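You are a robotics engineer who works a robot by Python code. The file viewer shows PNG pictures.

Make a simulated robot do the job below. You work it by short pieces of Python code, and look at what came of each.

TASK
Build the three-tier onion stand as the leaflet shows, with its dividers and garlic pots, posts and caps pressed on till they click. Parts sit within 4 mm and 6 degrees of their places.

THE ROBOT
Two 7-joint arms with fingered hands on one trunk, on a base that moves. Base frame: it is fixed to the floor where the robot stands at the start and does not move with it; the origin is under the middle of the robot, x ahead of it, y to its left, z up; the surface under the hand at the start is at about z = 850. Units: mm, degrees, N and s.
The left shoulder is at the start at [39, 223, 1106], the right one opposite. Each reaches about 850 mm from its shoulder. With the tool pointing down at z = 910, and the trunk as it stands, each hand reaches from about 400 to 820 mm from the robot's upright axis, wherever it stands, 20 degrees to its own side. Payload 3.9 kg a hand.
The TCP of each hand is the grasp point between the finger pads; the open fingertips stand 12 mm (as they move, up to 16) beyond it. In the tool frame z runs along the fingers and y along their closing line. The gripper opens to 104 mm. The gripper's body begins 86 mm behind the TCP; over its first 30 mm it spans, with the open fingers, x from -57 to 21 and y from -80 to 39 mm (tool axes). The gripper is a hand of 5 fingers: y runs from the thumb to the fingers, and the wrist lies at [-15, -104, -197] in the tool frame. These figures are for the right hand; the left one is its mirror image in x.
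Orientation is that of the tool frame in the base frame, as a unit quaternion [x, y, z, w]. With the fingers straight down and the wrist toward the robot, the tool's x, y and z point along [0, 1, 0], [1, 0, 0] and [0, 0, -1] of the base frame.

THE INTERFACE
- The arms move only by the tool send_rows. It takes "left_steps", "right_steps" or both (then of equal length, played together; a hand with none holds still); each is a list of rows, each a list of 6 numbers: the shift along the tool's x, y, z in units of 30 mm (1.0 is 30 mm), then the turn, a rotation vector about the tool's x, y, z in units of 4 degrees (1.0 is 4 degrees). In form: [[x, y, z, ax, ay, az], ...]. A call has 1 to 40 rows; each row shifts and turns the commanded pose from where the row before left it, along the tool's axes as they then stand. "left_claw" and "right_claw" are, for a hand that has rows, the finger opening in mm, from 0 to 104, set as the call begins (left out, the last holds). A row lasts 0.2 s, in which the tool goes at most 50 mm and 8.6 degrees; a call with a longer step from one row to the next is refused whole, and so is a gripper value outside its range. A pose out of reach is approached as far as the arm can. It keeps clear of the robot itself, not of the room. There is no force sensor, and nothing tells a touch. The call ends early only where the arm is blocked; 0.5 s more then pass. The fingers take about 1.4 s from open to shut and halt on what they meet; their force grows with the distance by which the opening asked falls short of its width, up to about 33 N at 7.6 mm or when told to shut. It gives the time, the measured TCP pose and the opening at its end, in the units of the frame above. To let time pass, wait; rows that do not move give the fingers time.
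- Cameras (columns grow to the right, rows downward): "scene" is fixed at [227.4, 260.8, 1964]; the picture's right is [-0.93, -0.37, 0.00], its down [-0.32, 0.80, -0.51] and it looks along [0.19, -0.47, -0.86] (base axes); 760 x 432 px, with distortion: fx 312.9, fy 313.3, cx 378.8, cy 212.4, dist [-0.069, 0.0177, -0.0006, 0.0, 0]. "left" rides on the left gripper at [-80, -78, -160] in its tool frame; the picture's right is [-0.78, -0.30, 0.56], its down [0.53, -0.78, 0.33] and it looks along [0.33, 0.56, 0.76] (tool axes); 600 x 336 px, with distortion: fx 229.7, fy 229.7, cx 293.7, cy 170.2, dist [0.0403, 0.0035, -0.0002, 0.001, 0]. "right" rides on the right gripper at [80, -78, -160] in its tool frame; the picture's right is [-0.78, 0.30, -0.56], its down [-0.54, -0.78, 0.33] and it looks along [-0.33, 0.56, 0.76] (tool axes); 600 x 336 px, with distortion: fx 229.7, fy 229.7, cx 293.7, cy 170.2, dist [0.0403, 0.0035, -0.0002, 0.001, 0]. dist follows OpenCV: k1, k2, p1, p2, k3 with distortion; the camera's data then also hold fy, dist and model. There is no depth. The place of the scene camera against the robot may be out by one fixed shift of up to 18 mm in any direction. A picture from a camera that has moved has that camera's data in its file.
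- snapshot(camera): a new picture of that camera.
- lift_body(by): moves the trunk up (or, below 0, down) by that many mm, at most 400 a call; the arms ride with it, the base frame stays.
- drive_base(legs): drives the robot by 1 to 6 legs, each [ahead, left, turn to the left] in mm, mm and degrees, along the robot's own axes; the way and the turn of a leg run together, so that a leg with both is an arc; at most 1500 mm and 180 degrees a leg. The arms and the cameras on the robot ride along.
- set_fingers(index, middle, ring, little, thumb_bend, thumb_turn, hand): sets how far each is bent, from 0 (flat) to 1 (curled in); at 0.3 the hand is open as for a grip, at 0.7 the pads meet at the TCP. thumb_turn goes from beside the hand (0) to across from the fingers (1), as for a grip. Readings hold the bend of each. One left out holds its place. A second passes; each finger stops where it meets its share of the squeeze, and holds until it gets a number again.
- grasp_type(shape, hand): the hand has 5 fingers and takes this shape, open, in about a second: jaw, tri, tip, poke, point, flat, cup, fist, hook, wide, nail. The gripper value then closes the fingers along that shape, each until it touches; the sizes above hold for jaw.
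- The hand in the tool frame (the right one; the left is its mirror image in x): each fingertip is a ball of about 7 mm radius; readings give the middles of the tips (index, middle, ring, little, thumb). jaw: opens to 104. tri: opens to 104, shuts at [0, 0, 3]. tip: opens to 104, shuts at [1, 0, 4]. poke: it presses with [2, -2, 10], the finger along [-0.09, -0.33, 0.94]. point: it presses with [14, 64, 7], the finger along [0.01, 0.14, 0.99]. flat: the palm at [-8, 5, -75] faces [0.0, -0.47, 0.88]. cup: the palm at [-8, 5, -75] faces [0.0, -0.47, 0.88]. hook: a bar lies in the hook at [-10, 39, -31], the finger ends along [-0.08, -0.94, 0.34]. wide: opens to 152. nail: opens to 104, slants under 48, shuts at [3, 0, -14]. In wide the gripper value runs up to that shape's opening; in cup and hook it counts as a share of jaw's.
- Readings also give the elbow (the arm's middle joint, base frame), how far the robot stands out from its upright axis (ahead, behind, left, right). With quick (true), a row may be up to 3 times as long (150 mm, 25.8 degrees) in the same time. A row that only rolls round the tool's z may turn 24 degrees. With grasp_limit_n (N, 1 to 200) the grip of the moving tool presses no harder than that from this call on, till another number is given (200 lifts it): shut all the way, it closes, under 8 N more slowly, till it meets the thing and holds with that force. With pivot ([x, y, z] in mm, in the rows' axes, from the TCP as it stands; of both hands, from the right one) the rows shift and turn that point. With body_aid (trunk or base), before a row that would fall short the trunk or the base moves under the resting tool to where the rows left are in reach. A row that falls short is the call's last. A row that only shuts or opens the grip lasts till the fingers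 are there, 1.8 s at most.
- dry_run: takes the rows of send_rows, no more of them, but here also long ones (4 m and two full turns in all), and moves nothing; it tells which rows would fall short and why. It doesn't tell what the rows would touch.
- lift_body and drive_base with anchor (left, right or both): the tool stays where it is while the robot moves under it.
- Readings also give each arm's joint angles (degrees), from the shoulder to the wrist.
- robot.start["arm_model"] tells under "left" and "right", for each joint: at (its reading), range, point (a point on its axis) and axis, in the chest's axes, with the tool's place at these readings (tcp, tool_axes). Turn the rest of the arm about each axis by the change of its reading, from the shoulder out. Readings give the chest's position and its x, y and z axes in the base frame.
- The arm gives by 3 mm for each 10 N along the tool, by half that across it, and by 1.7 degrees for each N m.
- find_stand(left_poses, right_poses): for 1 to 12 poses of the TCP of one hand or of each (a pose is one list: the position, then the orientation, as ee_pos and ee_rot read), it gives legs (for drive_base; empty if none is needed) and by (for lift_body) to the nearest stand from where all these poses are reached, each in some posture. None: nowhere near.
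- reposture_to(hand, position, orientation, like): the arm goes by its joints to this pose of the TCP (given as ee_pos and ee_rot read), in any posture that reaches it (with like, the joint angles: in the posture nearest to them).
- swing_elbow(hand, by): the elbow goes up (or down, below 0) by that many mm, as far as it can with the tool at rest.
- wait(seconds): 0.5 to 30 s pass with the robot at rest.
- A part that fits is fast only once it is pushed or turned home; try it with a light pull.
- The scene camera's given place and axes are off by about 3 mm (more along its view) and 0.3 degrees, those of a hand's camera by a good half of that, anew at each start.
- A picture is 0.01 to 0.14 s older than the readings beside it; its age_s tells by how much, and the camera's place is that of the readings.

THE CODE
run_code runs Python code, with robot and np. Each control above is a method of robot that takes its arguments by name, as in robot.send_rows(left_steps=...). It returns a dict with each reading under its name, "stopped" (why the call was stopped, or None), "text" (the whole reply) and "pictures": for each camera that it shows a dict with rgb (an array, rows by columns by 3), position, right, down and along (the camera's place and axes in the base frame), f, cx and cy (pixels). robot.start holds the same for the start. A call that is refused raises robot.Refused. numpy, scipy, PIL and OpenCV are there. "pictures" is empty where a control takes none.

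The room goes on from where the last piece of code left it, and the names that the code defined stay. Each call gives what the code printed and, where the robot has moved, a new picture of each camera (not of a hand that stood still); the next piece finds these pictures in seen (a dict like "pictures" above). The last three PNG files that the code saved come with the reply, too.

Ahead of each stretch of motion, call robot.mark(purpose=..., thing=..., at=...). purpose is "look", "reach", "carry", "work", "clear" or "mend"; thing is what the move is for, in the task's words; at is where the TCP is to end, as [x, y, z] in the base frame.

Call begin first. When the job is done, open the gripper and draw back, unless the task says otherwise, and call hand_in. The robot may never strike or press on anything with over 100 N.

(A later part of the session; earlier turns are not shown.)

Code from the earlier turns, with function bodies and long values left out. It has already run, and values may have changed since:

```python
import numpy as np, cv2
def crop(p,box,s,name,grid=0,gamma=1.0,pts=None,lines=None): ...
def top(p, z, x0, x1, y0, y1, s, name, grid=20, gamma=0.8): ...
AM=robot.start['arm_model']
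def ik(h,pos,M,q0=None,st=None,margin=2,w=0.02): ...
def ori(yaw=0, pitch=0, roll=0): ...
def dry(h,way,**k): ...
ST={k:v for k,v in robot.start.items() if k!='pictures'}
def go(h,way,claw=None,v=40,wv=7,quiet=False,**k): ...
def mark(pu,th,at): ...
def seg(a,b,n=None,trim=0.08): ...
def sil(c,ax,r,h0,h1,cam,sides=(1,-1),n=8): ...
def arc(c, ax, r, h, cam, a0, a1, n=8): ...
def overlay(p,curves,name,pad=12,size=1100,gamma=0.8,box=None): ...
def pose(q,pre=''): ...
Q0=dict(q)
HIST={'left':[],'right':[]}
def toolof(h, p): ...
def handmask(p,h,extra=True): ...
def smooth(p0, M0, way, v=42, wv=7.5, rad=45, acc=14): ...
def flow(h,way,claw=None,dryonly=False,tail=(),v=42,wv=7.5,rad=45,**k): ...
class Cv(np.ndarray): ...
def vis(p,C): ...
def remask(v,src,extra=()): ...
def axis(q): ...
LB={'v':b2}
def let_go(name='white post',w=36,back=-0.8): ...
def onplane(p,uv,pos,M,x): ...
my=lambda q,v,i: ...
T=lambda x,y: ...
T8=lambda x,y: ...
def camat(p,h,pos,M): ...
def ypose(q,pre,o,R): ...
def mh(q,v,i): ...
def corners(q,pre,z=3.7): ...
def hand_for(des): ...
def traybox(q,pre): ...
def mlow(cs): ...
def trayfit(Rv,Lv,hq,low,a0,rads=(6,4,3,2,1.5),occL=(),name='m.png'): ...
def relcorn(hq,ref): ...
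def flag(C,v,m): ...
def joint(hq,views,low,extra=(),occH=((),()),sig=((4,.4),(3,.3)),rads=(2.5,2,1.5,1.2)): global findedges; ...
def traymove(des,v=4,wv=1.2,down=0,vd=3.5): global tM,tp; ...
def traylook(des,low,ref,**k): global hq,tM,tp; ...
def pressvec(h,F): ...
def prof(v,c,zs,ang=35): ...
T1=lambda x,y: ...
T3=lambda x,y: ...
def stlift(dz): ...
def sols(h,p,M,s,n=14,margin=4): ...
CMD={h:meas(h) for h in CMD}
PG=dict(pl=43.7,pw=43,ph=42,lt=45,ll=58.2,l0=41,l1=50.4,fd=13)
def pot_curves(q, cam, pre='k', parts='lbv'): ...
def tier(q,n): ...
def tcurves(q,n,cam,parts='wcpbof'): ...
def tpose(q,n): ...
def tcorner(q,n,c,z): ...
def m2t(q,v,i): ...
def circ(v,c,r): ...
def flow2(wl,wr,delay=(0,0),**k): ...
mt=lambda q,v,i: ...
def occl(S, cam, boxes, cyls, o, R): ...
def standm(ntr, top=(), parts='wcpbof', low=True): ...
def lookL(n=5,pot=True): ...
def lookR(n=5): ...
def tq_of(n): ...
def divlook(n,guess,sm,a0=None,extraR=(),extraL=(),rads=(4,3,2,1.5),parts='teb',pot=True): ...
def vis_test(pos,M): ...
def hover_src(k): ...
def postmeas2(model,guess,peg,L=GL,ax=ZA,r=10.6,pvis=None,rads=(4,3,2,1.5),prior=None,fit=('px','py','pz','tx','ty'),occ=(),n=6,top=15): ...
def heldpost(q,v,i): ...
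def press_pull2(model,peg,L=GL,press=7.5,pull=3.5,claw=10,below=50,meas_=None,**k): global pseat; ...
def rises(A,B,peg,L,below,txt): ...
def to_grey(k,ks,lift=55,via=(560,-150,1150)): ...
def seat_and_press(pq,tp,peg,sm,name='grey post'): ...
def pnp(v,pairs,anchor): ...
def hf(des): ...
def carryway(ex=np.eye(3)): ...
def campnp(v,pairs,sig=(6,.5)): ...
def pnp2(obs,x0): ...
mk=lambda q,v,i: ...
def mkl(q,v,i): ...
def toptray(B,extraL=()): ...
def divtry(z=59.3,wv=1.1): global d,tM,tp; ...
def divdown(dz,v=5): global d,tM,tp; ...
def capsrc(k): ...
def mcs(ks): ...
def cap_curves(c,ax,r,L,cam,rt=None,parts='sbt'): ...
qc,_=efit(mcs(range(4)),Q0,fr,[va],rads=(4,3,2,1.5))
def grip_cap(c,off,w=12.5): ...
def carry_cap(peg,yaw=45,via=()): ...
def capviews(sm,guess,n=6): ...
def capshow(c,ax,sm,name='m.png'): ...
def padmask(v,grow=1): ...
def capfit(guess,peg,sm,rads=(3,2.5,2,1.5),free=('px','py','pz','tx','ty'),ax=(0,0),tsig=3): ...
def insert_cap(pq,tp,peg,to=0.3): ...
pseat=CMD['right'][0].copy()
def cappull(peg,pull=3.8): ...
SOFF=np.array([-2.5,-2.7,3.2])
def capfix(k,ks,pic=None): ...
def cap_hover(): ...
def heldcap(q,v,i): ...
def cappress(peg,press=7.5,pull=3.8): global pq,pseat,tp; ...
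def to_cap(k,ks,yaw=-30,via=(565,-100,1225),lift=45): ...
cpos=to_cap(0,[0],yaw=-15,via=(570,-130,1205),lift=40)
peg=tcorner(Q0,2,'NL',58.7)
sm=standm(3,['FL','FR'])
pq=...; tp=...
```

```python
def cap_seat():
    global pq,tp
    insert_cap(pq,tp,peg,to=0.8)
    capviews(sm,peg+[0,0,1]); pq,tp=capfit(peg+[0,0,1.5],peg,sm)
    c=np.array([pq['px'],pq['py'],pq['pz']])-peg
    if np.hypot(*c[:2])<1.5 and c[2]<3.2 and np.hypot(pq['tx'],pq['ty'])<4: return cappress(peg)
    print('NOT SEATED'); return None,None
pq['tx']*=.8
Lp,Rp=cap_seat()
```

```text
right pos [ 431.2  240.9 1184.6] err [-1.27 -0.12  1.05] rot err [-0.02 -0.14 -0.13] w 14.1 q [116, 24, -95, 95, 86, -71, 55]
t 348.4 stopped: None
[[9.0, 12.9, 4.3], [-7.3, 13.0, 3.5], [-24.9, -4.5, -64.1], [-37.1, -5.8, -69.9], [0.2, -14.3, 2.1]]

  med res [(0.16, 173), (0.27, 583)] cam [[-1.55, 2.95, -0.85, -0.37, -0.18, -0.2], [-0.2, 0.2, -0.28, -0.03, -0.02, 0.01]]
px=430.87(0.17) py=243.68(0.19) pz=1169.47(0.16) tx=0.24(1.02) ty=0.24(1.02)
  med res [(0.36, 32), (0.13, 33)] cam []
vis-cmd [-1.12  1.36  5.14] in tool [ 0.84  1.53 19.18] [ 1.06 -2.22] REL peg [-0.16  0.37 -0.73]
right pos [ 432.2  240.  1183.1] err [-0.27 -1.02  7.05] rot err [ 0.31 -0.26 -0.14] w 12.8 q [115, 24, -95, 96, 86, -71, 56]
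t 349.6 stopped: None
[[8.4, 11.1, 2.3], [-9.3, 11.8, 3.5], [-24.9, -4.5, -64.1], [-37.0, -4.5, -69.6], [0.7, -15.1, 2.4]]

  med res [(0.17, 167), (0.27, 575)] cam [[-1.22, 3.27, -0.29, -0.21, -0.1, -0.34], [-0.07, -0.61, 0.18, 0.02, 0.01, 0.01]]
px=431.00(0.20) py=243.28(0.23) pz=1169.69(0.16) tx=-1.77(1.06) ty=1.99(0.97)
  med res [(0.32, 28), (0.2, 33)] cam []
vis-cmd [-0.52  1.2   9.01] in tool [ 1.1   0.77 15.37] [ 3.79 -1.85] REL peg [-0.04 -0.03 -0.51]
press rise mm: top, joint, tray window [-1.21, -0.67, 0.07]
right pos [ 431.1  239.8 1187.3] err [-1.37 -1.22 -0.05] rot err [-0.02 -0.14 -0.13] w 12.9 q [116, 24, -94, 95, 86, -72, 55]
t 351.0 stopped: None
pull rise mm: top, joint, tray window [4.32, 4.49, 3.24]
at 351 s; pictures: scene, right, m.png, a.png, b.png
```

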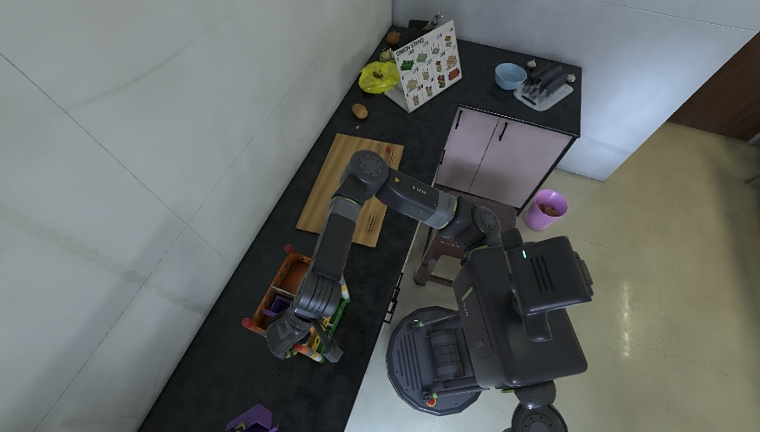

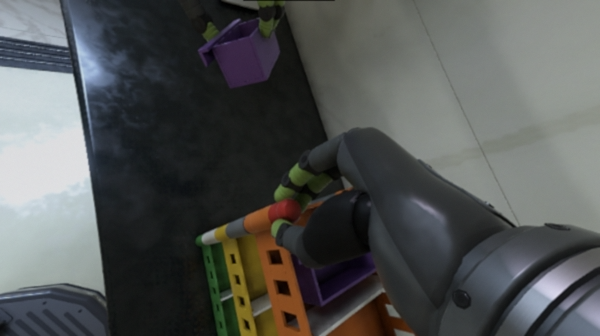

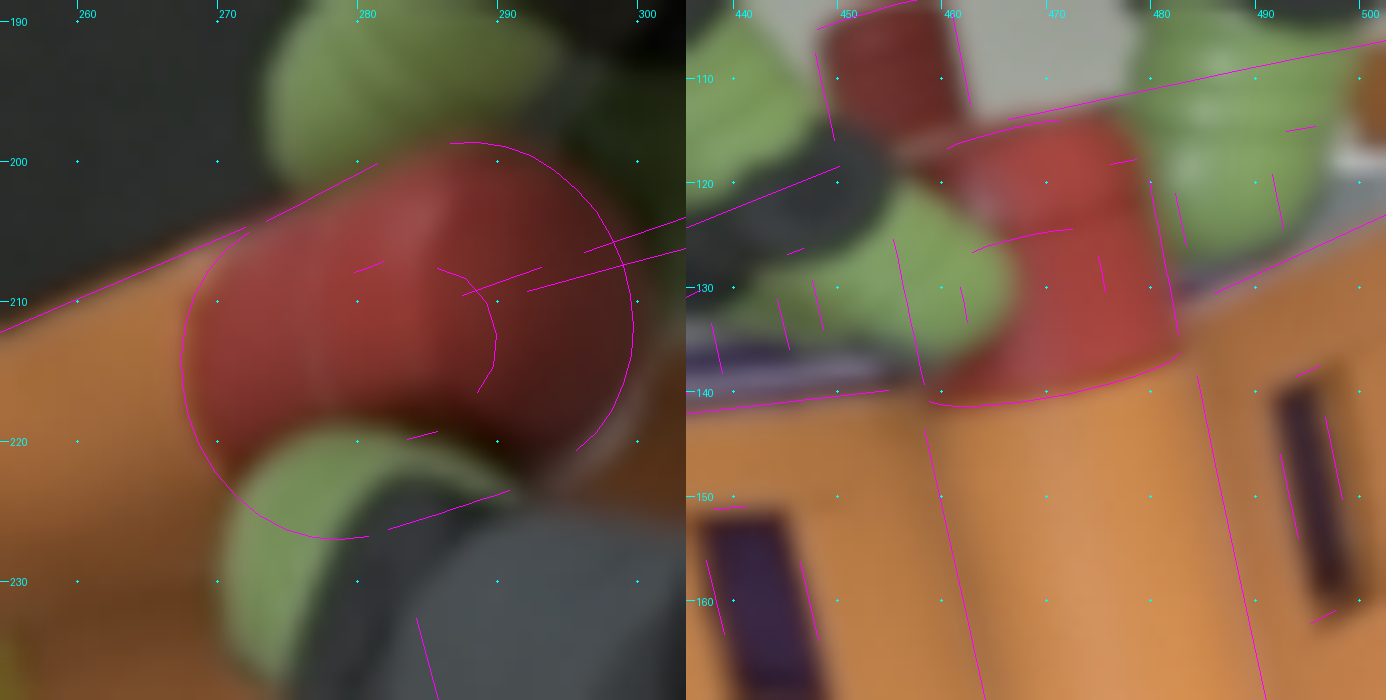

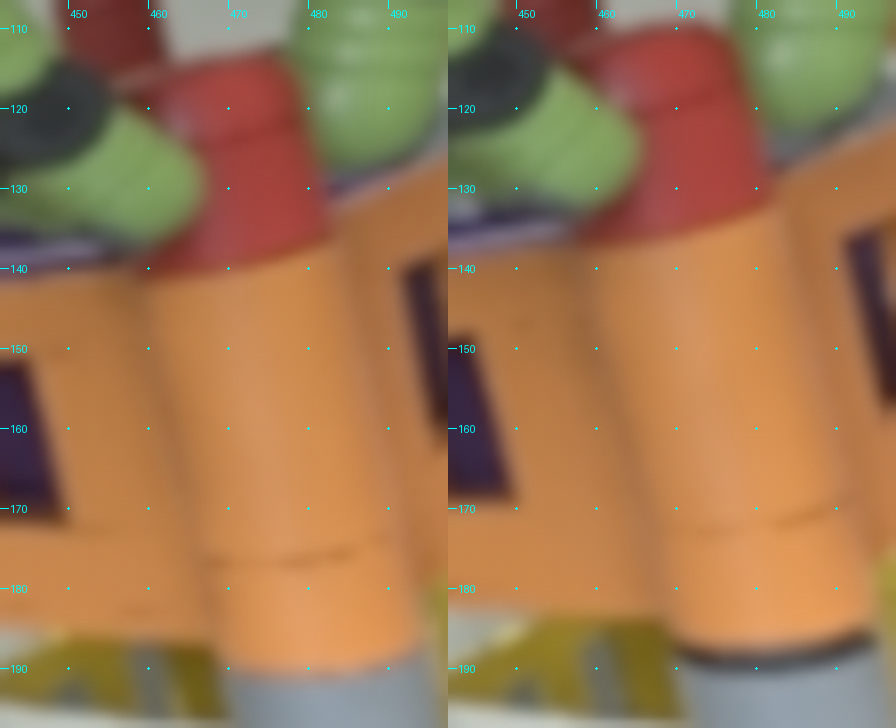

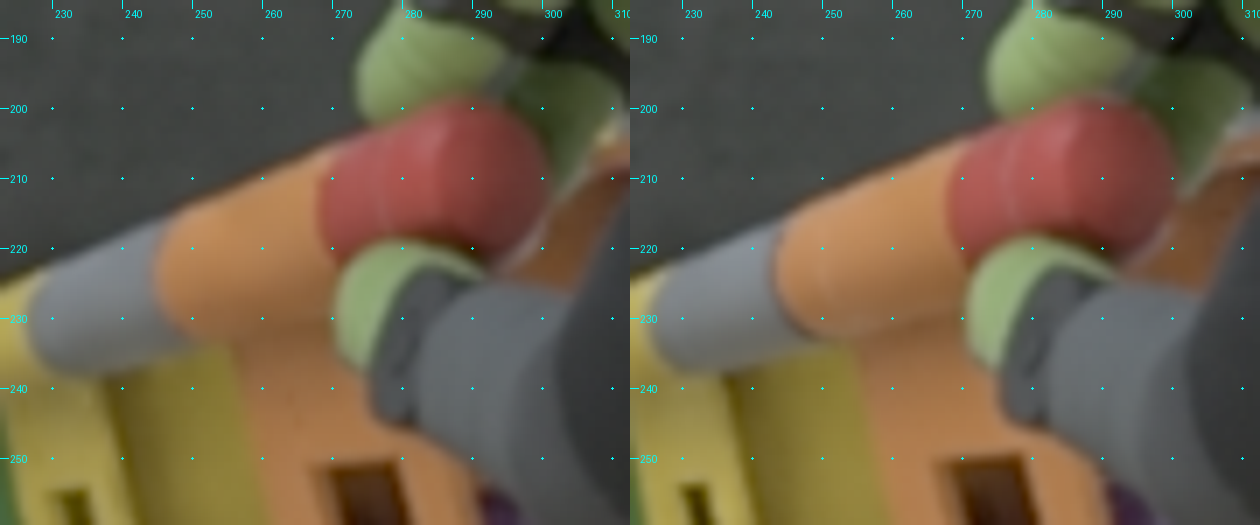

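```python
cand=[(i,p['ee'][0].round().tolist()) for i,p in enumerate(HIST['right']) if p['ee'][0][1]<-550]; print(cand)
vs=[camat(HIST['right'][i],'right',HIST['right'][i]['cmd'][0]+SOFF,HIST['right'][i]['cmd'][1]) for i,_ in cand[-3:]]
crop(vs[1],(200,260,330,336),8,'a.png',grid=10,gamma=.7)
top(vs[2],872,480,610,-700,-570,7,'b.png',grid=10); top(vs[1],872,480,610,-700,-570,7,'c.png',grid=10)
for yaw in(-90,-75,-10,0,10,20):
    q,e=ik('right',capsrc(3)+[2.5,1.5,13],ori(yaw),[131,120,-125,60,70,-45,5]); print(yaw,round(e,1),q.round())
```

```text
[(0, [514.0, -614.0, 932.0]), (1, [514.0, -616.0, 901.0]), (70, [639.0, -588.0, 944.0]), (71, [643.0, -586.0, 905.0]), (72, [644.0, -588.0, 947.0]), (87, [594.0, -673.0, 906.0]), (92, [588.0, -629.0, 909.0]), (97, [583.0, -587.0, 906.0])]
-90 0.0 [ 161.  116. -145.   56.   27.  -78.   80.]
-75 0.0 [ 141.  114. -139.   62.   39.  -66.   74.]
-10 0.0 [ 141.  119. -125.   49.   83.  -50.  -29.]
0 0.0 [ 148.  117. -124.   40.   87.  -57.  -47.]
10 0.1 [ 160.  113. -127.   26.   87.  -65.  -66.]
20 7.0 [ 168.  107. -145.   14.  102.  -68.  -82.]
at 351 s; pictures: a.png, b.png, c.png
```

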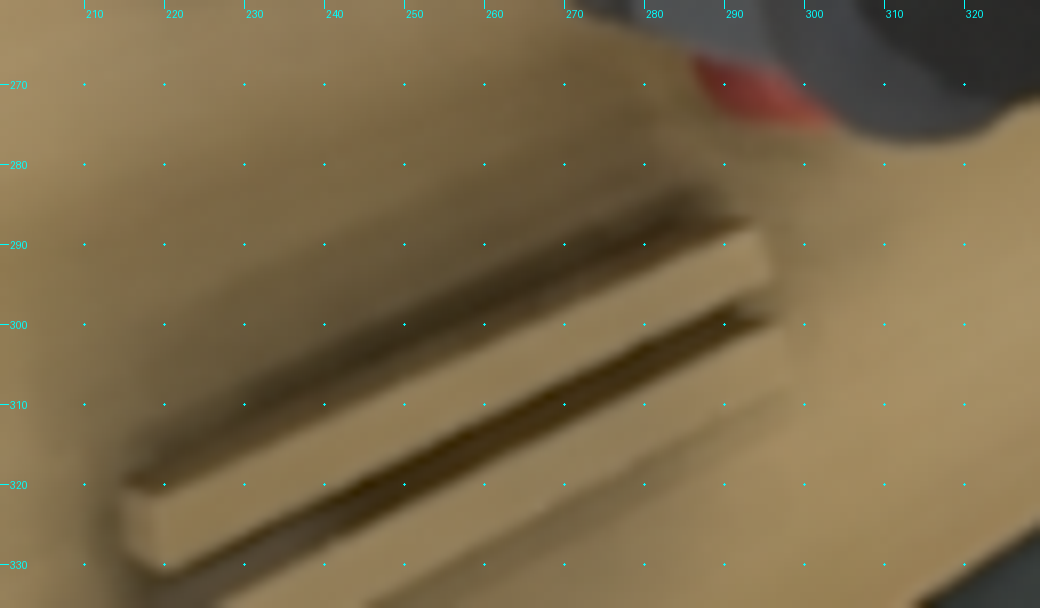

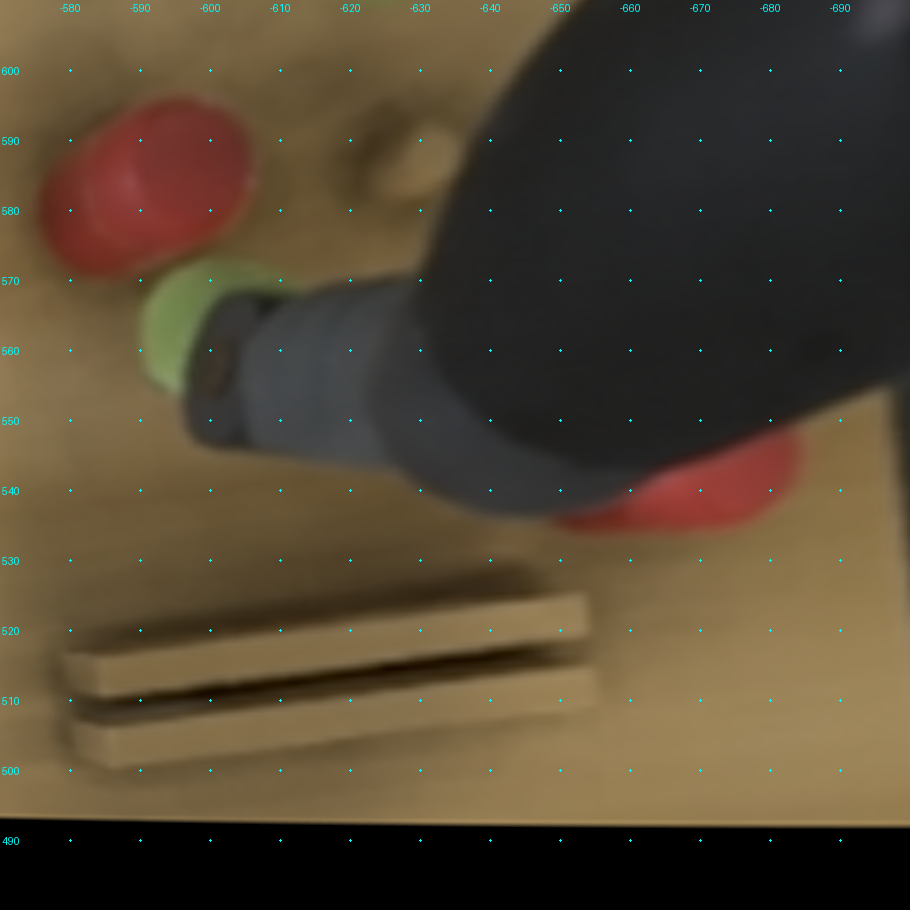

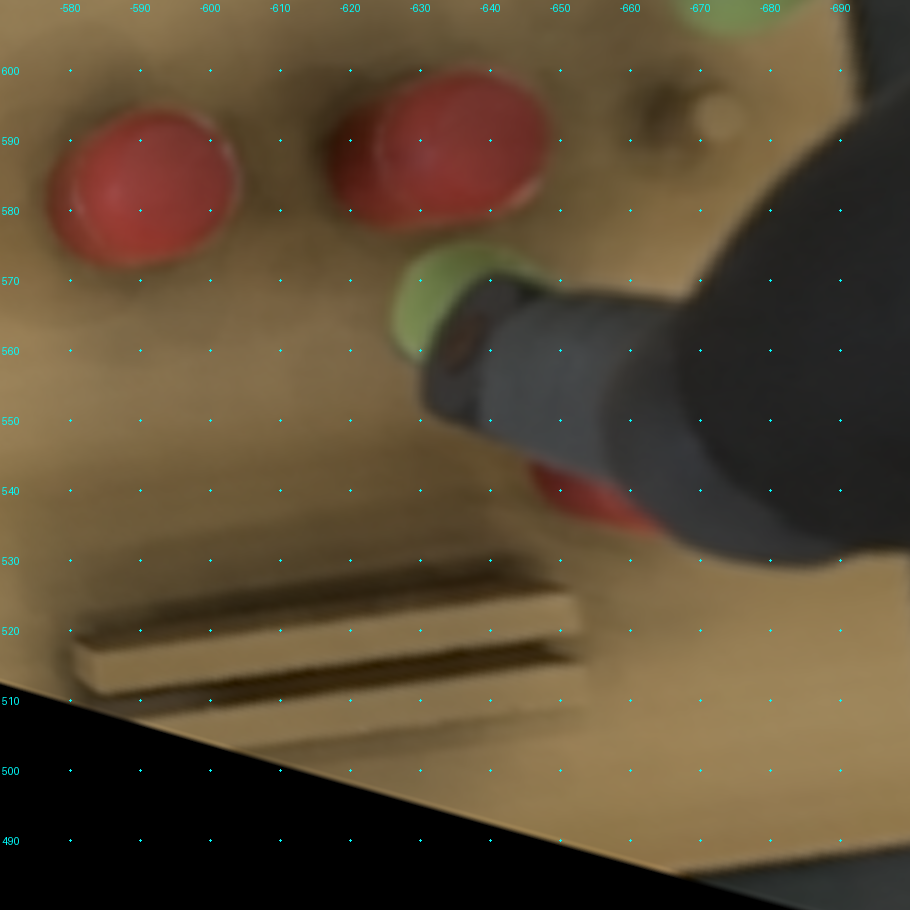

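```python
print(dry('right',[(np.array([510,-80,1232.]),ori(30)),(capsrc(3)+[2.5,1.5,60],ori(6)),(capsrc(3)+[2.5,1.5,12],ori(6))])[:60])
let_go('red cap',w=32,back=-0.5)
cpos=to_cap(3,[3],yaw=6,via=(515,-90,1232),lift=45); print(cpos,ST['right_fingertips'])
v=camat(HIST['right'][-1],'right',CMD['right'][0]+SOFF,CMD['right'][1])
top(v,875,490,600,-700,-600,8,'b.png',grid=10)
```

```text
every row is in reach
right fingertips at the last pose, as 
open 31.7
right pos [ 545.7 -660.1  908.4] err [ 0.04 -1.18  2.99] rot err [-0.01  0.16  0.16] w 31.7 q [143, 115, -119, 41, 90, -63, -52]
t 360.3 stopped: None
c3x=541.95(0.16) c3y=-662.10(0.17)
  med res [(0.1, 25)] cam []
[ 541.95 -662.1   863.11] [[9.2, 23.9, 3.6], [-9.1, 24.4, 4.6], [-25.7, -6.9, -55.1], [-35.7, -7.6, -62.2], [0.4, -24.8, 3.3]]
at 360 s; pictures: scene, right, a.png, b.png
```

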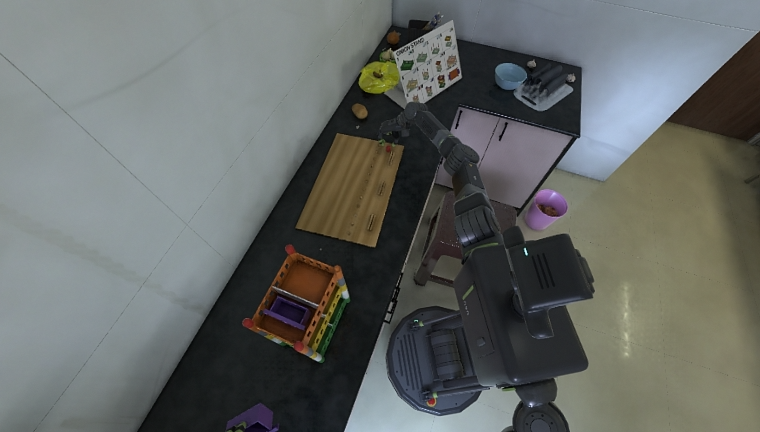

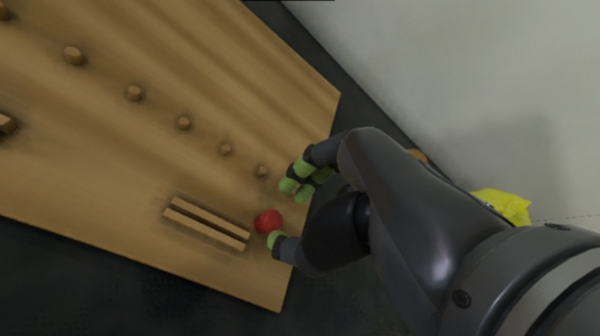

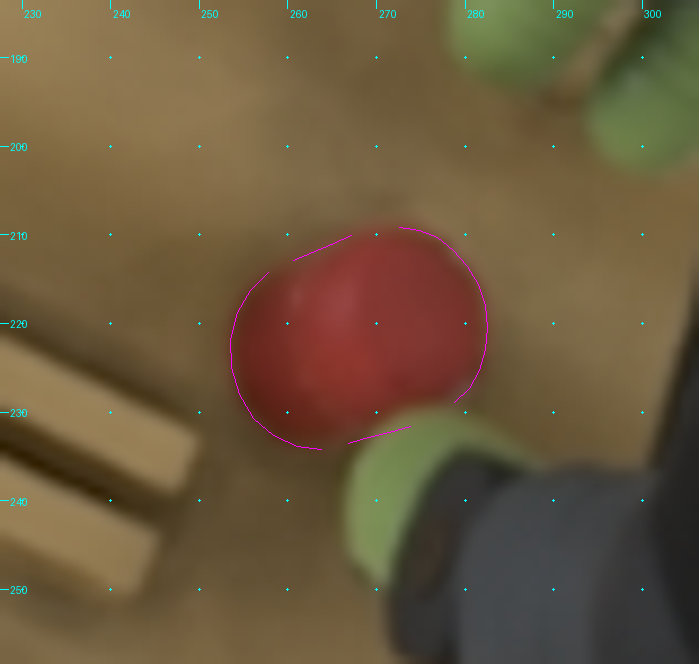

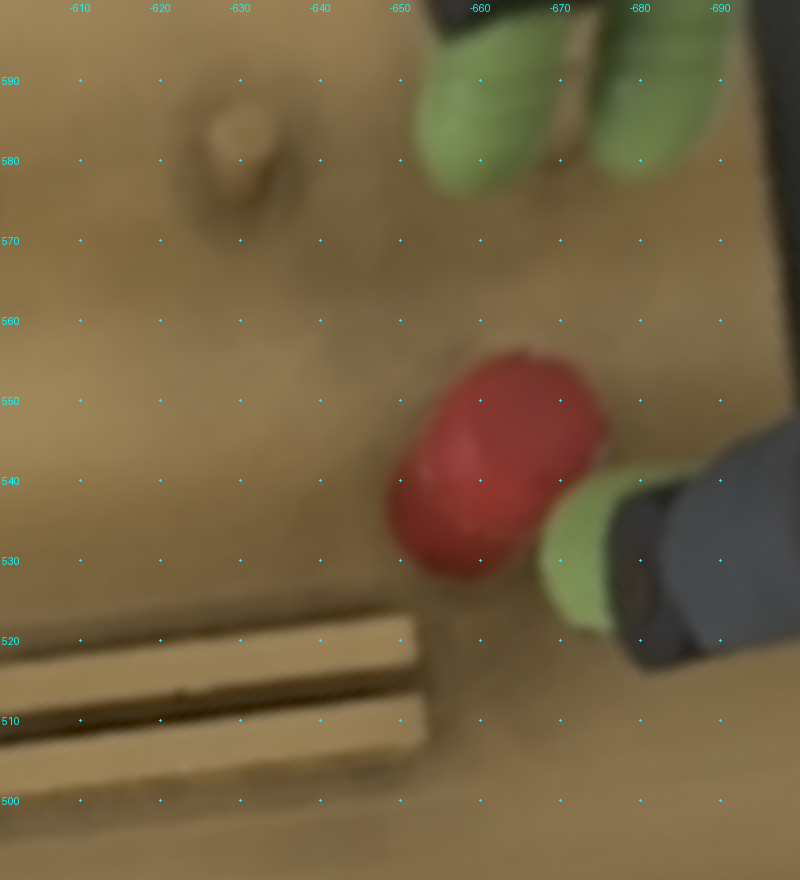

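```python
peg=tcorner(Q0,2,'NR',58.7); sm=standm(3,['FL','FR','NL'])
grip_cap(cpos,SOFF)
if carry_cap(peg,yaw=45,via=[((530,-350,1110),15),((470,-110,1222),35)]): pq,tp=cap_hover()
```

```text
right pos [ 543.9 -661.1  879.2] err [ 0.44 -1.6   3.09] rot err [-0.01  0.16  0.16] w 13.8 q [149, 116, -124, 36, 91, -61, -56]
t 362.8 stopped: None
[[9.0, 11.8, 4.3], [-9.1, 12.2, 3.6], [-25.0, -7.2, -58.9], [-36.2, -7.9, -66.1], [-0.7, -15.2, 2.0]]
right pos [ 433.5   32.2 1204.9] err [-0.72 -0.12  1.5 ] rot err [-0.06  0.15  0.08] w 13.3 q [124, 60, -93, 125, 90, -79, 52]
t 368.7 stopped: None
[[9.0, 11.8, 4.3], [-9.2, 13.3, 2.8], [-25.6, -3.8, -65.7], [-37.3, -6.0, -70.3], [0.4, -15.3, 3.3]]

  med res [(0.2, 474), (0.26, 665)] cam [[-1.95, 2.91, 1.49, -0.17, -0.14, -0.2], [0.25, -1.1, 0.61, 0.08, 0.02, 0.06]]
px=434.80(0.17) py=33.69(0.19) pz=1190.54(0.16) tx=-4.92(0.90) ty=2.42(0.93)
  med res [(0.2, 30), (0.16, 37)] cam []
vis-cmd [-1.5   0.79  5.39] in tool [-0.98  1.91 18.25] [ 4.96 -1.84] REL peg [ 1.78  0.38 20.34]
at 369 s; pictures: scene, right, m.png
```

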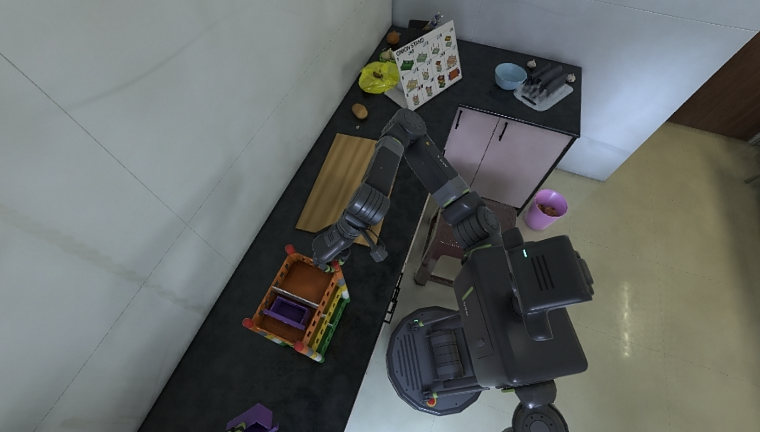

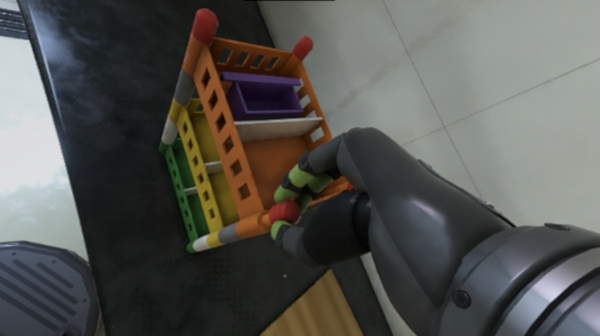

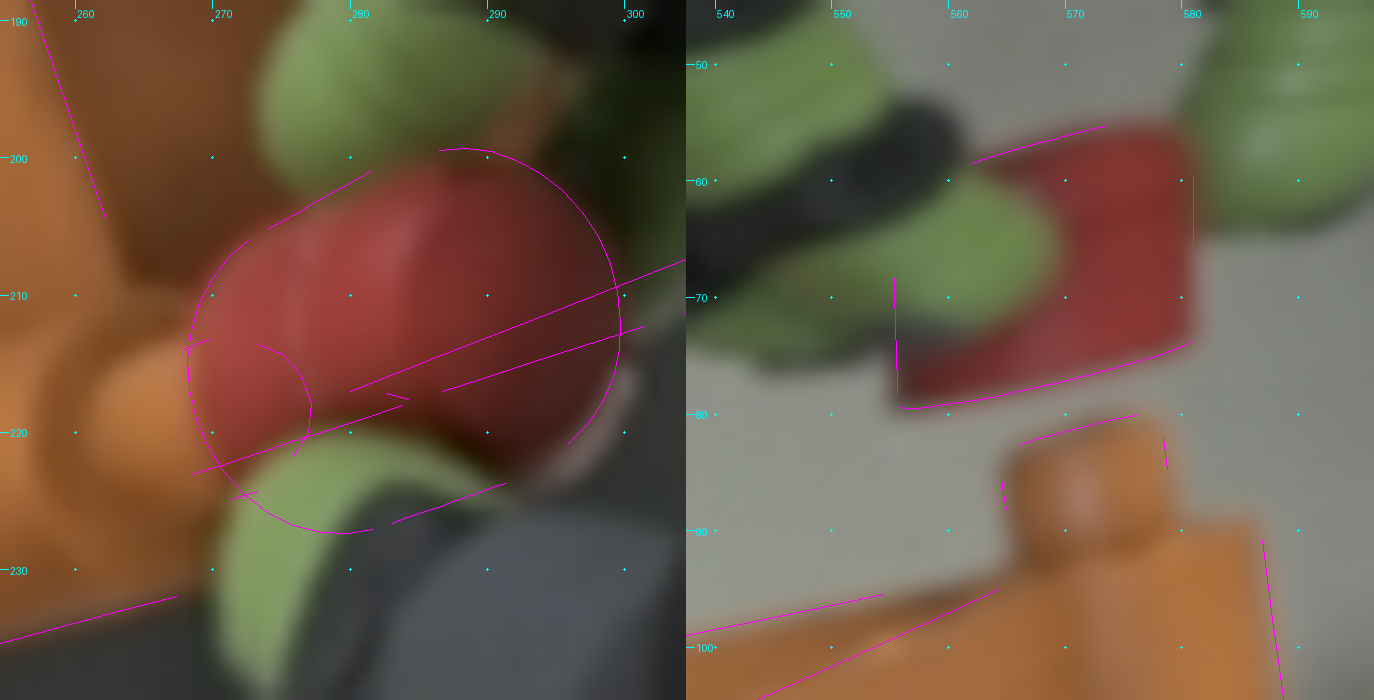

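```python
pq['tx']*=.85; pq['ty']*=.5
Lp,Rp=cap_seat()
```

```text
right pos [ 431.4   31.2 1185.2] err [-2.38 -0.36  1.26] rot err [-0.02  0.17  0.19] w 13.3 q [121, 62, -93, 124, 91, -76, 52]
t 370.9 stopped: None
[[9.0, 11.8, 4.3], [-9.2, 13.3, 2.8], [-24.8, -3.9, -63.8], [-37.4, -6.5, -70.9], [0.1, -16.1, 2.6]]

  med res [(0.2, 406), (0.26, 638)] cam [[-2.52, 2.17, 2.44, -0.21, -0.12, -0.18], [-0.32, 0.21, 0.06, 0.0, 0.0, 0.01]]
px=432.32(0.19) py=33.20(0.22) pz=1172.19(0.18) tx=-1.53(0.97) ty=1.99(1.10)
  med res [(0.33, 31), (0.2, 35)] cam []
vis-cmd [-2.09  1.09  6.25] in tool [-1.19  1.52 17.92] [ 6.09 -1.86] REL peg [-0.7  -0.11  1.99]
right pos [ 431.7   31.4 1181.8] err [-2.08 -0.16  5.36] rot err [ 0.31 -0.22  0.02] w 13.3 q [121, 62, -93, 125, 90, -76, 52]
t 372.1 stopped: None
[[9.1, 11.5, 4.0], [-9.4, 12.2, 4.5], [-24.8, -4.2, -64.8], [-37.4, -6.5, -70.9], [-0.3, -15.1, 2.2]]

  med res [(0.21, 409), (0.24, 639)] cam [[-1.32, 2.91, 1.27, -0.04, -0.15, -0.21], [-0.4, 0.29, -0.24, -0.04, -0.03, -0.02]]
px=432.74(0.18) py=33.18(0.22) pz=1170.88(0.20) tx=-1.50(1.03) ty=3.56(1.09)
  med res [(0.25, 25), (0.36, 35)] cam []
vis-cmd [-1.82  1.32 10.66] in tool [-1.36  1.26 16.14] [ 7.17 -0.26] REL peg [-0.28 -0.14  0.68]
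press rise mm: top, joint, tray window [-1.78, -0.92, -0.31]
right pos [ 432.    30.3 1186.6] err [-1.78 -1.26 -1.14] rot err [-0.06  0.06  0.19] w 12.8 q [121, 62, -92, 124, 92, -76, 52]
t 373.3 stopped: None
pull rise mm: top, joint, tray window [4.54, 4.49, 3.68]
at 373 s; pictures: scene, right, m.png, a.png, b.png
```

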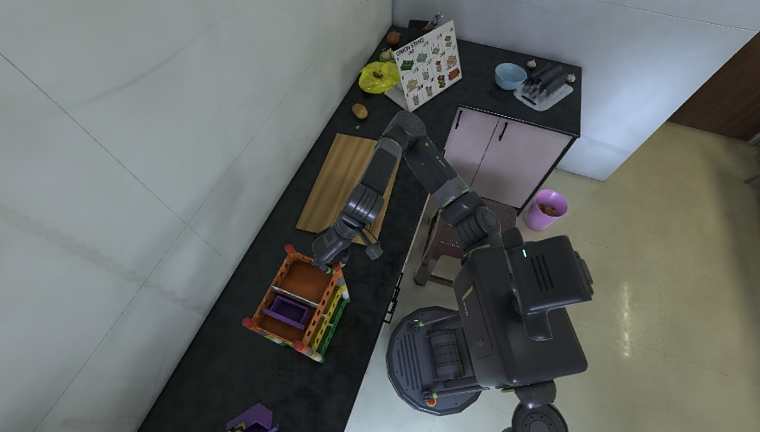

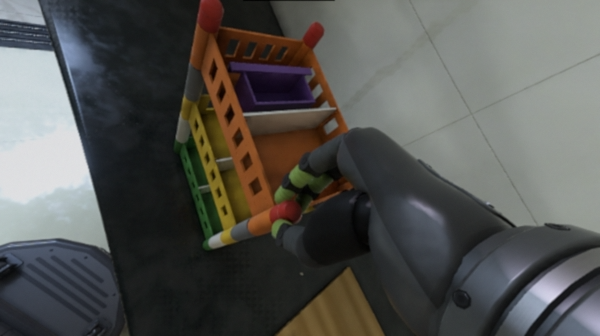

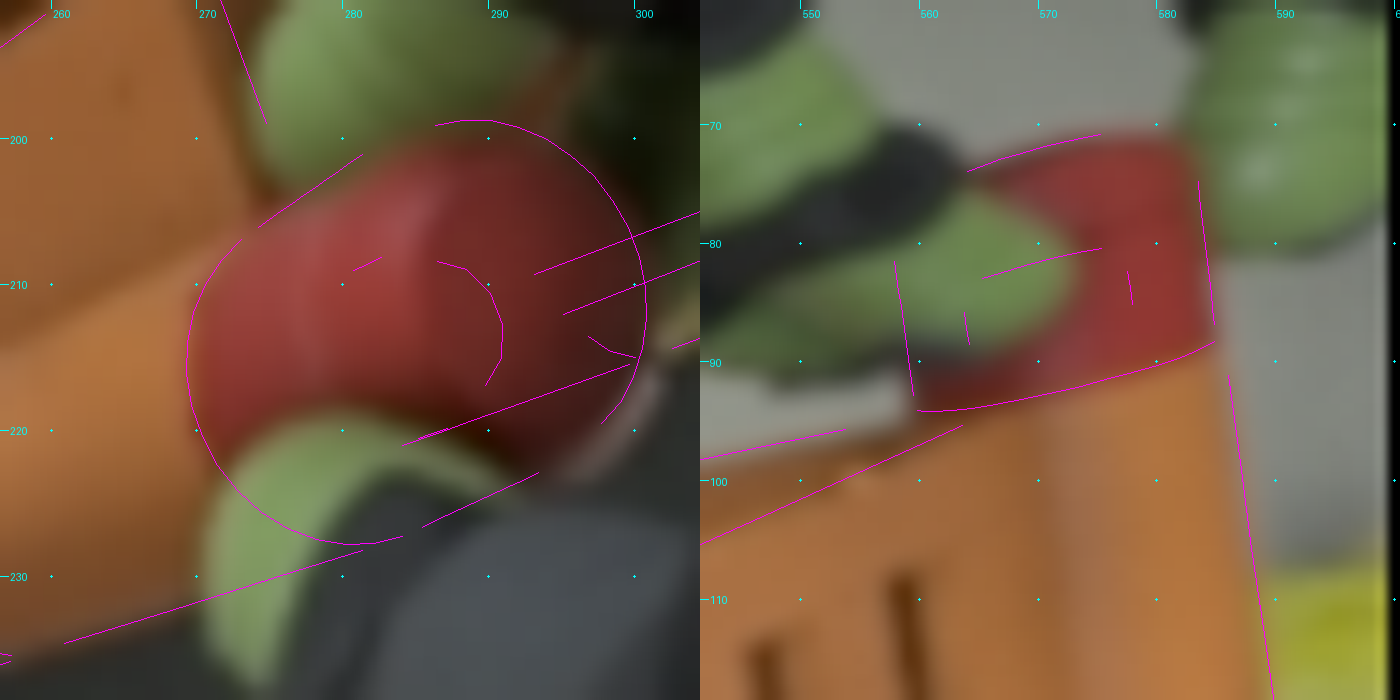

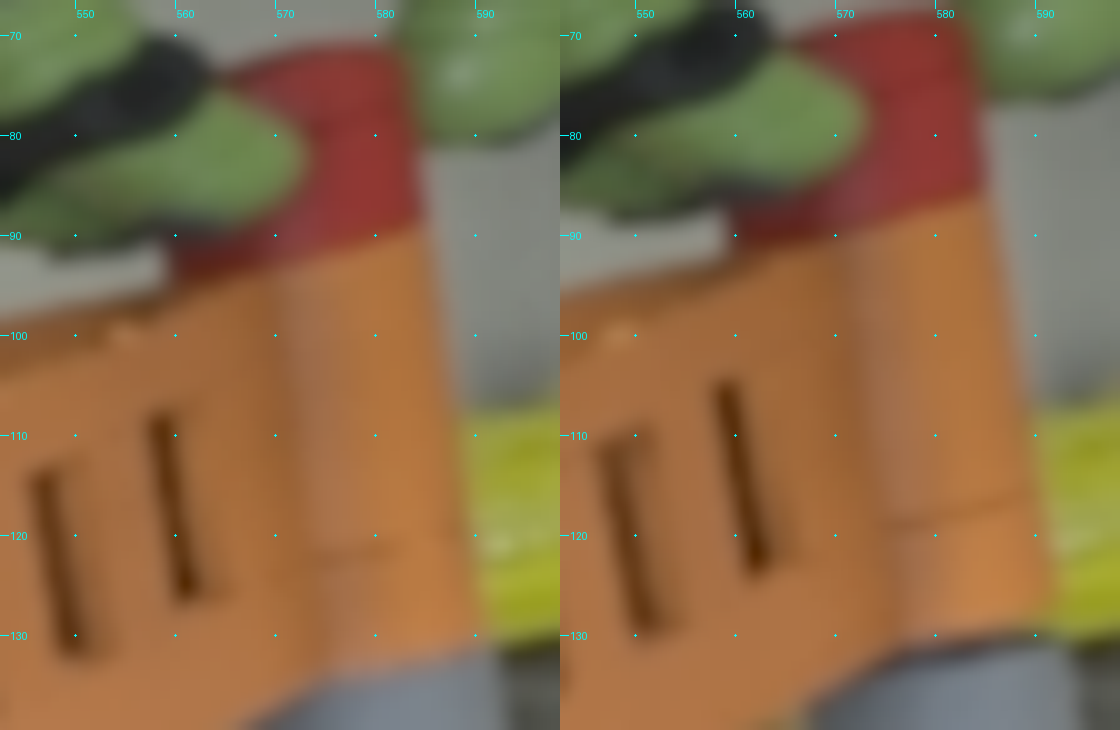

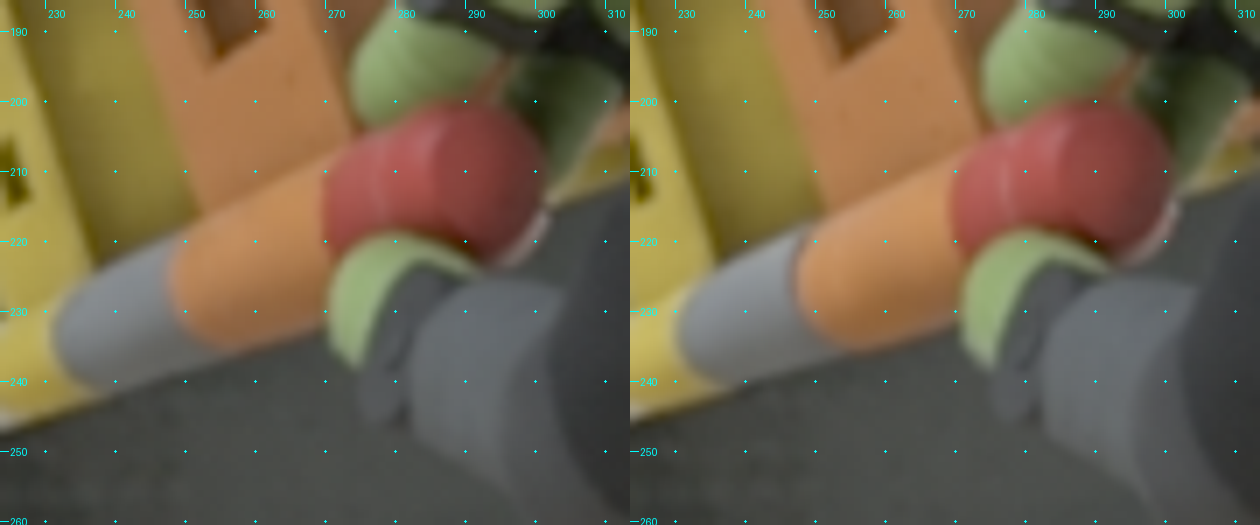

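```python
print([(i,p['ee'][0].round().tolist()) for i,p in enumerate(HIST['right'])][-16:])
idx=[i for i,p in enumerate(HIST['right']) if abs(p['ee'][0][0]-431)<4 and abs(p['ee'][0][1]-241)<5 and p['ee'][0][2]>1180]
crop(HIST['right'][idx[0]],(180,0,300,110),9,'a.png',grid=10,gamma=.6)
crop(LB['v'],(240,140,390,270),7,'b.png',grid=10,gamma=.7)
o2,R2=tpose(Q0,2)
endL=o2+R2@[0,105+21,60.7-45+38.8]-[0,-3,4]
for mid in ((470,380,1250),(520,400,1260)):
    way=[(np.array(mid,float),ori(15,10)),(endL+[0,40,55],ori(75)),(endL+[0,5,30],ori(90.5)),(endL,ori(90.5))]
    print(flow('left',way,dryonly=True))
q=ST['left_joint angles']
for P_,M_ in smooth(*CMD['left'],way)[::3]+[way[-1]]:
    q,e=ik('left',P_,M_,q); print(P_.round(),round(e,1),q.round())
print(AM['left']['range'])
```

```text
[(91, [567.0, 242.0, 1182.0]), (92, [588.0, -629.0, 909.0]), (93, [572.0, 34.0, 1204.0]), (94, [570.0, 33.0, 1186.0]), (95, [572.0, 33.0, 1182.0]), (96, [570.0, 31.0, 1186.0]), (97, [583.0, -587.0, 906.0]), (98, [431.0, 242.0, 1205.0]), (99, [431.0, 241.0, 1185.0]), (100, [432.0, 240.0, 1183.0]), (101, [431.0, 240.0, 1187.0]), (102, [546.0, -660.0, 908.0]), (103, [434.0, 32.0, 1205.0]), (104, [431.0, 31.0, 1185.0]), (105, [432.0, 31.0, 1182.0]), (106, [432.0, 30.0, 1187.0])]
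(22, 'every row is in reach\nleft fingertips at the last pose, as now bent (base frame): [[509.0, 295.0, 1160.0], [492.0, 295.0, 1160.0], [475.0, 259.0, 1229.0], [463.0, 258.0, 1234.0], [502.0, 235.0, 1161.0]]')
(22, 'every row is in reach\nleft fingertips at the last pose, as now bent (base frame): [[509.0, 295.0, 1160.0], [492.0, 295.0, 1160.0], [476.0, 259.0, 1229.0], [464.0, 258.0, 1234.0], [502.0, 235.0, 1161.0]]')
[ 448.  443. 1169.] 0.0 [ 67.  40. -47.  64. 137. -56. -52.]
[ 471.  430. 1197.] 0.0 [ 80.  44. -62.  76. 113. -43. -18.]
[ 496.  414. 1230.] 0.0 [ 96.  36. -73.  77.  84. -53.  18.]
[ 512.  392. 1247.] 0.0 [107.  23. -82.  69.  73. -70.  36.]
[ 513.  365. 1243.] 0.0 [111.  14. -86.  66.  67. -83.  60.]
[ 506.  332. 1228.] 0.0 [112.   4. -89.  59.  67. -97.  80.]
[ 501.  294. 1207.] 0.0 [ 110.   -8.  -90.   46.   68. -109.   96.]
[ 501.  268. 1162.] 0.0 [ 106.  -13.  -92.   42.   68. -112.  107.]
[ 501.  268. 1162.] 0.0 [ 106.  -13.  -92.   42.   68. -112.  107.]
[[-66.0, 170.0], [-23.0, 147.0], [-147.0, 147.0], [2.0, 144.0], [-164.0, 164.0], [-115.0, 115.0], [-172.0, 172.0]]
at 373 s; pictures: scene, a.png, b.png
```

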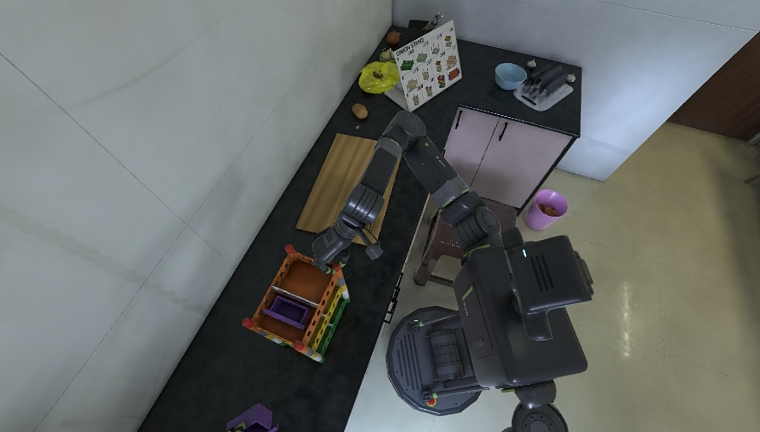

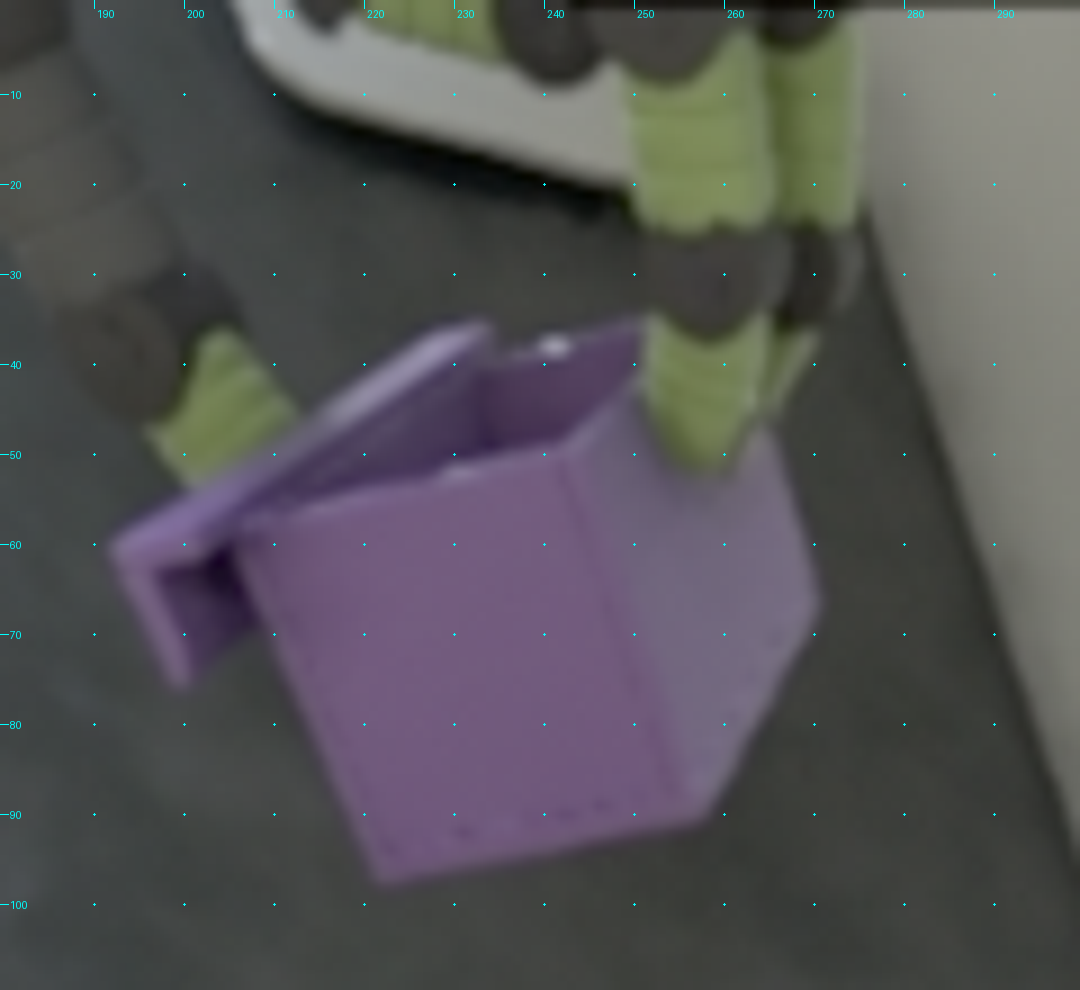

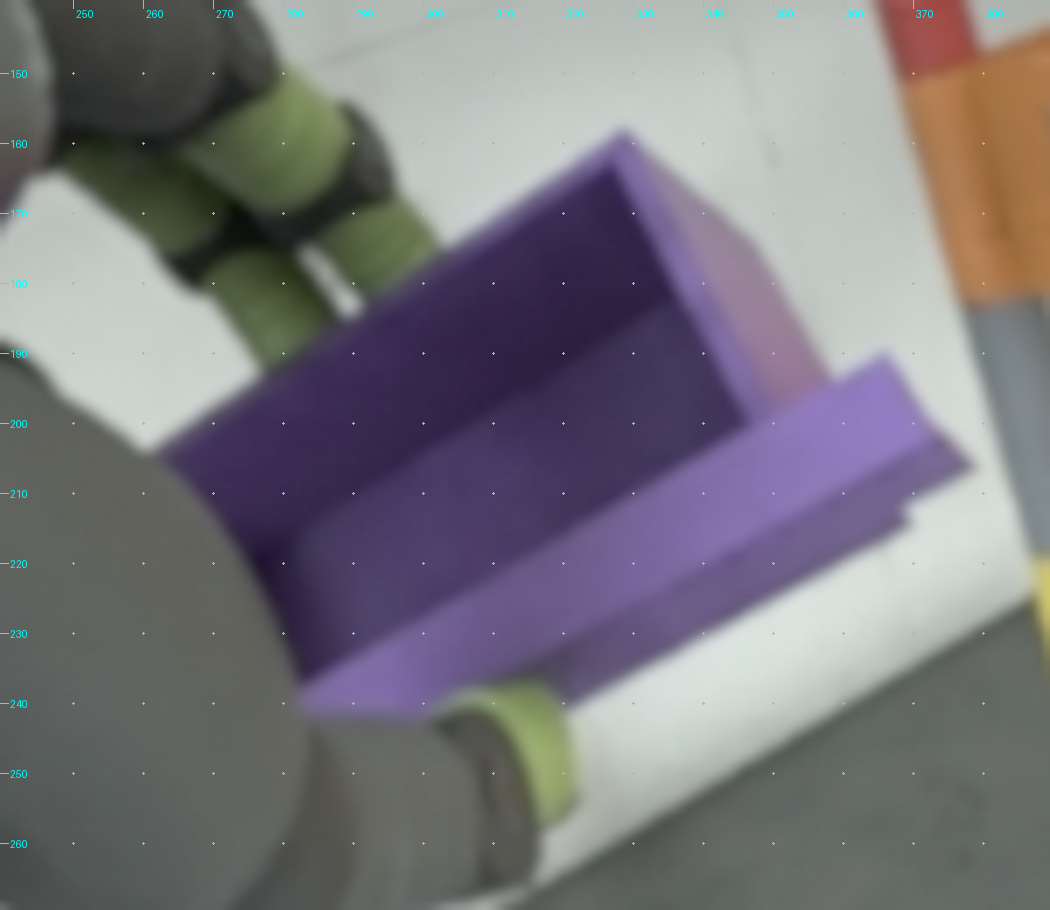

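```python
src13='''
def pot_wire(q,cam,pre='k',extra=None,skip=()):
    o,R=pose(q,pre); c=R.T@(np.array(cam)-o)
    l,w,h,t,L,y0,y1,fd,tw,tf=[q[k] for k in('pl','pw','ph','lt','ll','l0','l1','fd','tw','tf')]
    bx=[((-l,0,0),(l,w,tw)),((-l,0,0),(l,tw,h)),((-l,w-tw,0),(l,w,h)),((-l,0,0),(-l+tw,w,h)),((l-tw,0,0),(l,w,h)),((-L,y0,h),(L,y1,t)),((-L,y1-tf,t-fd),(L,y1,t))]
    E=[([-L,y1,t],[L,y1,t],18,'l'),([-L,y0,t],[L,y0,t],18,'l'),([-L,y1,t-fd],[L,y1,t-fd],18,'f'),([-l,0,h],[l,0,h],14,'o'),([-l,0,0],[l,0,0],14,'u'),([-l,w,0],[l,w,0],14,'u')]
    for s in(-1,1):
        E+=[([s*L,y0,t],[s*L,y1,t],4,'l'),([s*L,y1,t],[s*L,y1,t-fd],5,'f'),([s*l,0,h],[s*l,y0-3,h],8,'o'),([s*l,0,0],[s*l,w,0],8,'u'),([s*l,0,0],[s*l,0,h],8,'v'),([s*l,w,0],[s*l,w,h-4],8,'v')]
        if c[0]*s>L and 'h' not in skip: E+=[([s*L,y1-tf,h-1],[s*L,y1-tf,t-fd],5,'h')]
    if c[1]<y1-tf-15: E+=[([-L,y1-tf,t-fd],[L,y1-tf,t-fd],18,'f')]
    E=[e for e in E if e[3] not in skip]
    S=[seg(a,b,n,.1) for a,b,n,_ in E]; X=np.vstack(S); d=c-X; bad=np.zeros(len(X),bool); nd=np.linalg.norm(d,axis=1)
    for lo,hi in bx:
        t0=(np.array(lo)+.05-X)/(d+1e-9); t1=(np.array(hi)-.05-X)/(d+1e-9)
        a=np.minimum(t0,t1).max(1); b=np.maximum(t0,t1).min(1); bad|=(a<b)&(b*nd>0.05)
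    W=X@R.T+o
    if extra is not None: bad|=extra(W,cam)
    out=[];k=0
    for s_ in S: out.append(Cv(W[k:k+len(s_)],bad[k:k+len(s_)])); k+=len(s_)
    return out
'''
open('lib13.py','w').write(src13); exec(src13)
def fixlen(fn):
    return fn
PG2=dict(PG,tw=2.4,tf=2.4,fd=18)
# left tool frame as the common frame: left camera is rigid in it; right view placed by the registrations
lp,lM=toolof('left',LB['v']); Lv=remask(LB['v'],handmask(dict(HIST['left'][-2]),'left'))
Rs=HIST['right'][98]; Rs=camat(Rs,'right',Rs['cmd'][0]+[-0.62,0.91,3.88],Rs['cmd'][1]); Rs['mask']=None
g=ori(-89.6); kR=lM@g.T; ko=lp-kR@[0,24.4,38.8]
kq=ypose(PG2,'k',ko,kR)
overlay(Rs,vis(Rs,pot_wire(kq,Rs['position'])),'a.png',box=(180,10,290,110),size=900,gamma=.6)
overlay(Lv,vis(Lv,pot_wire(kq,Lv['position'])),'b.png',box=(240,140,390,270),size=900)
```

```text
at 373 s; pictures: a.png, b.png
```

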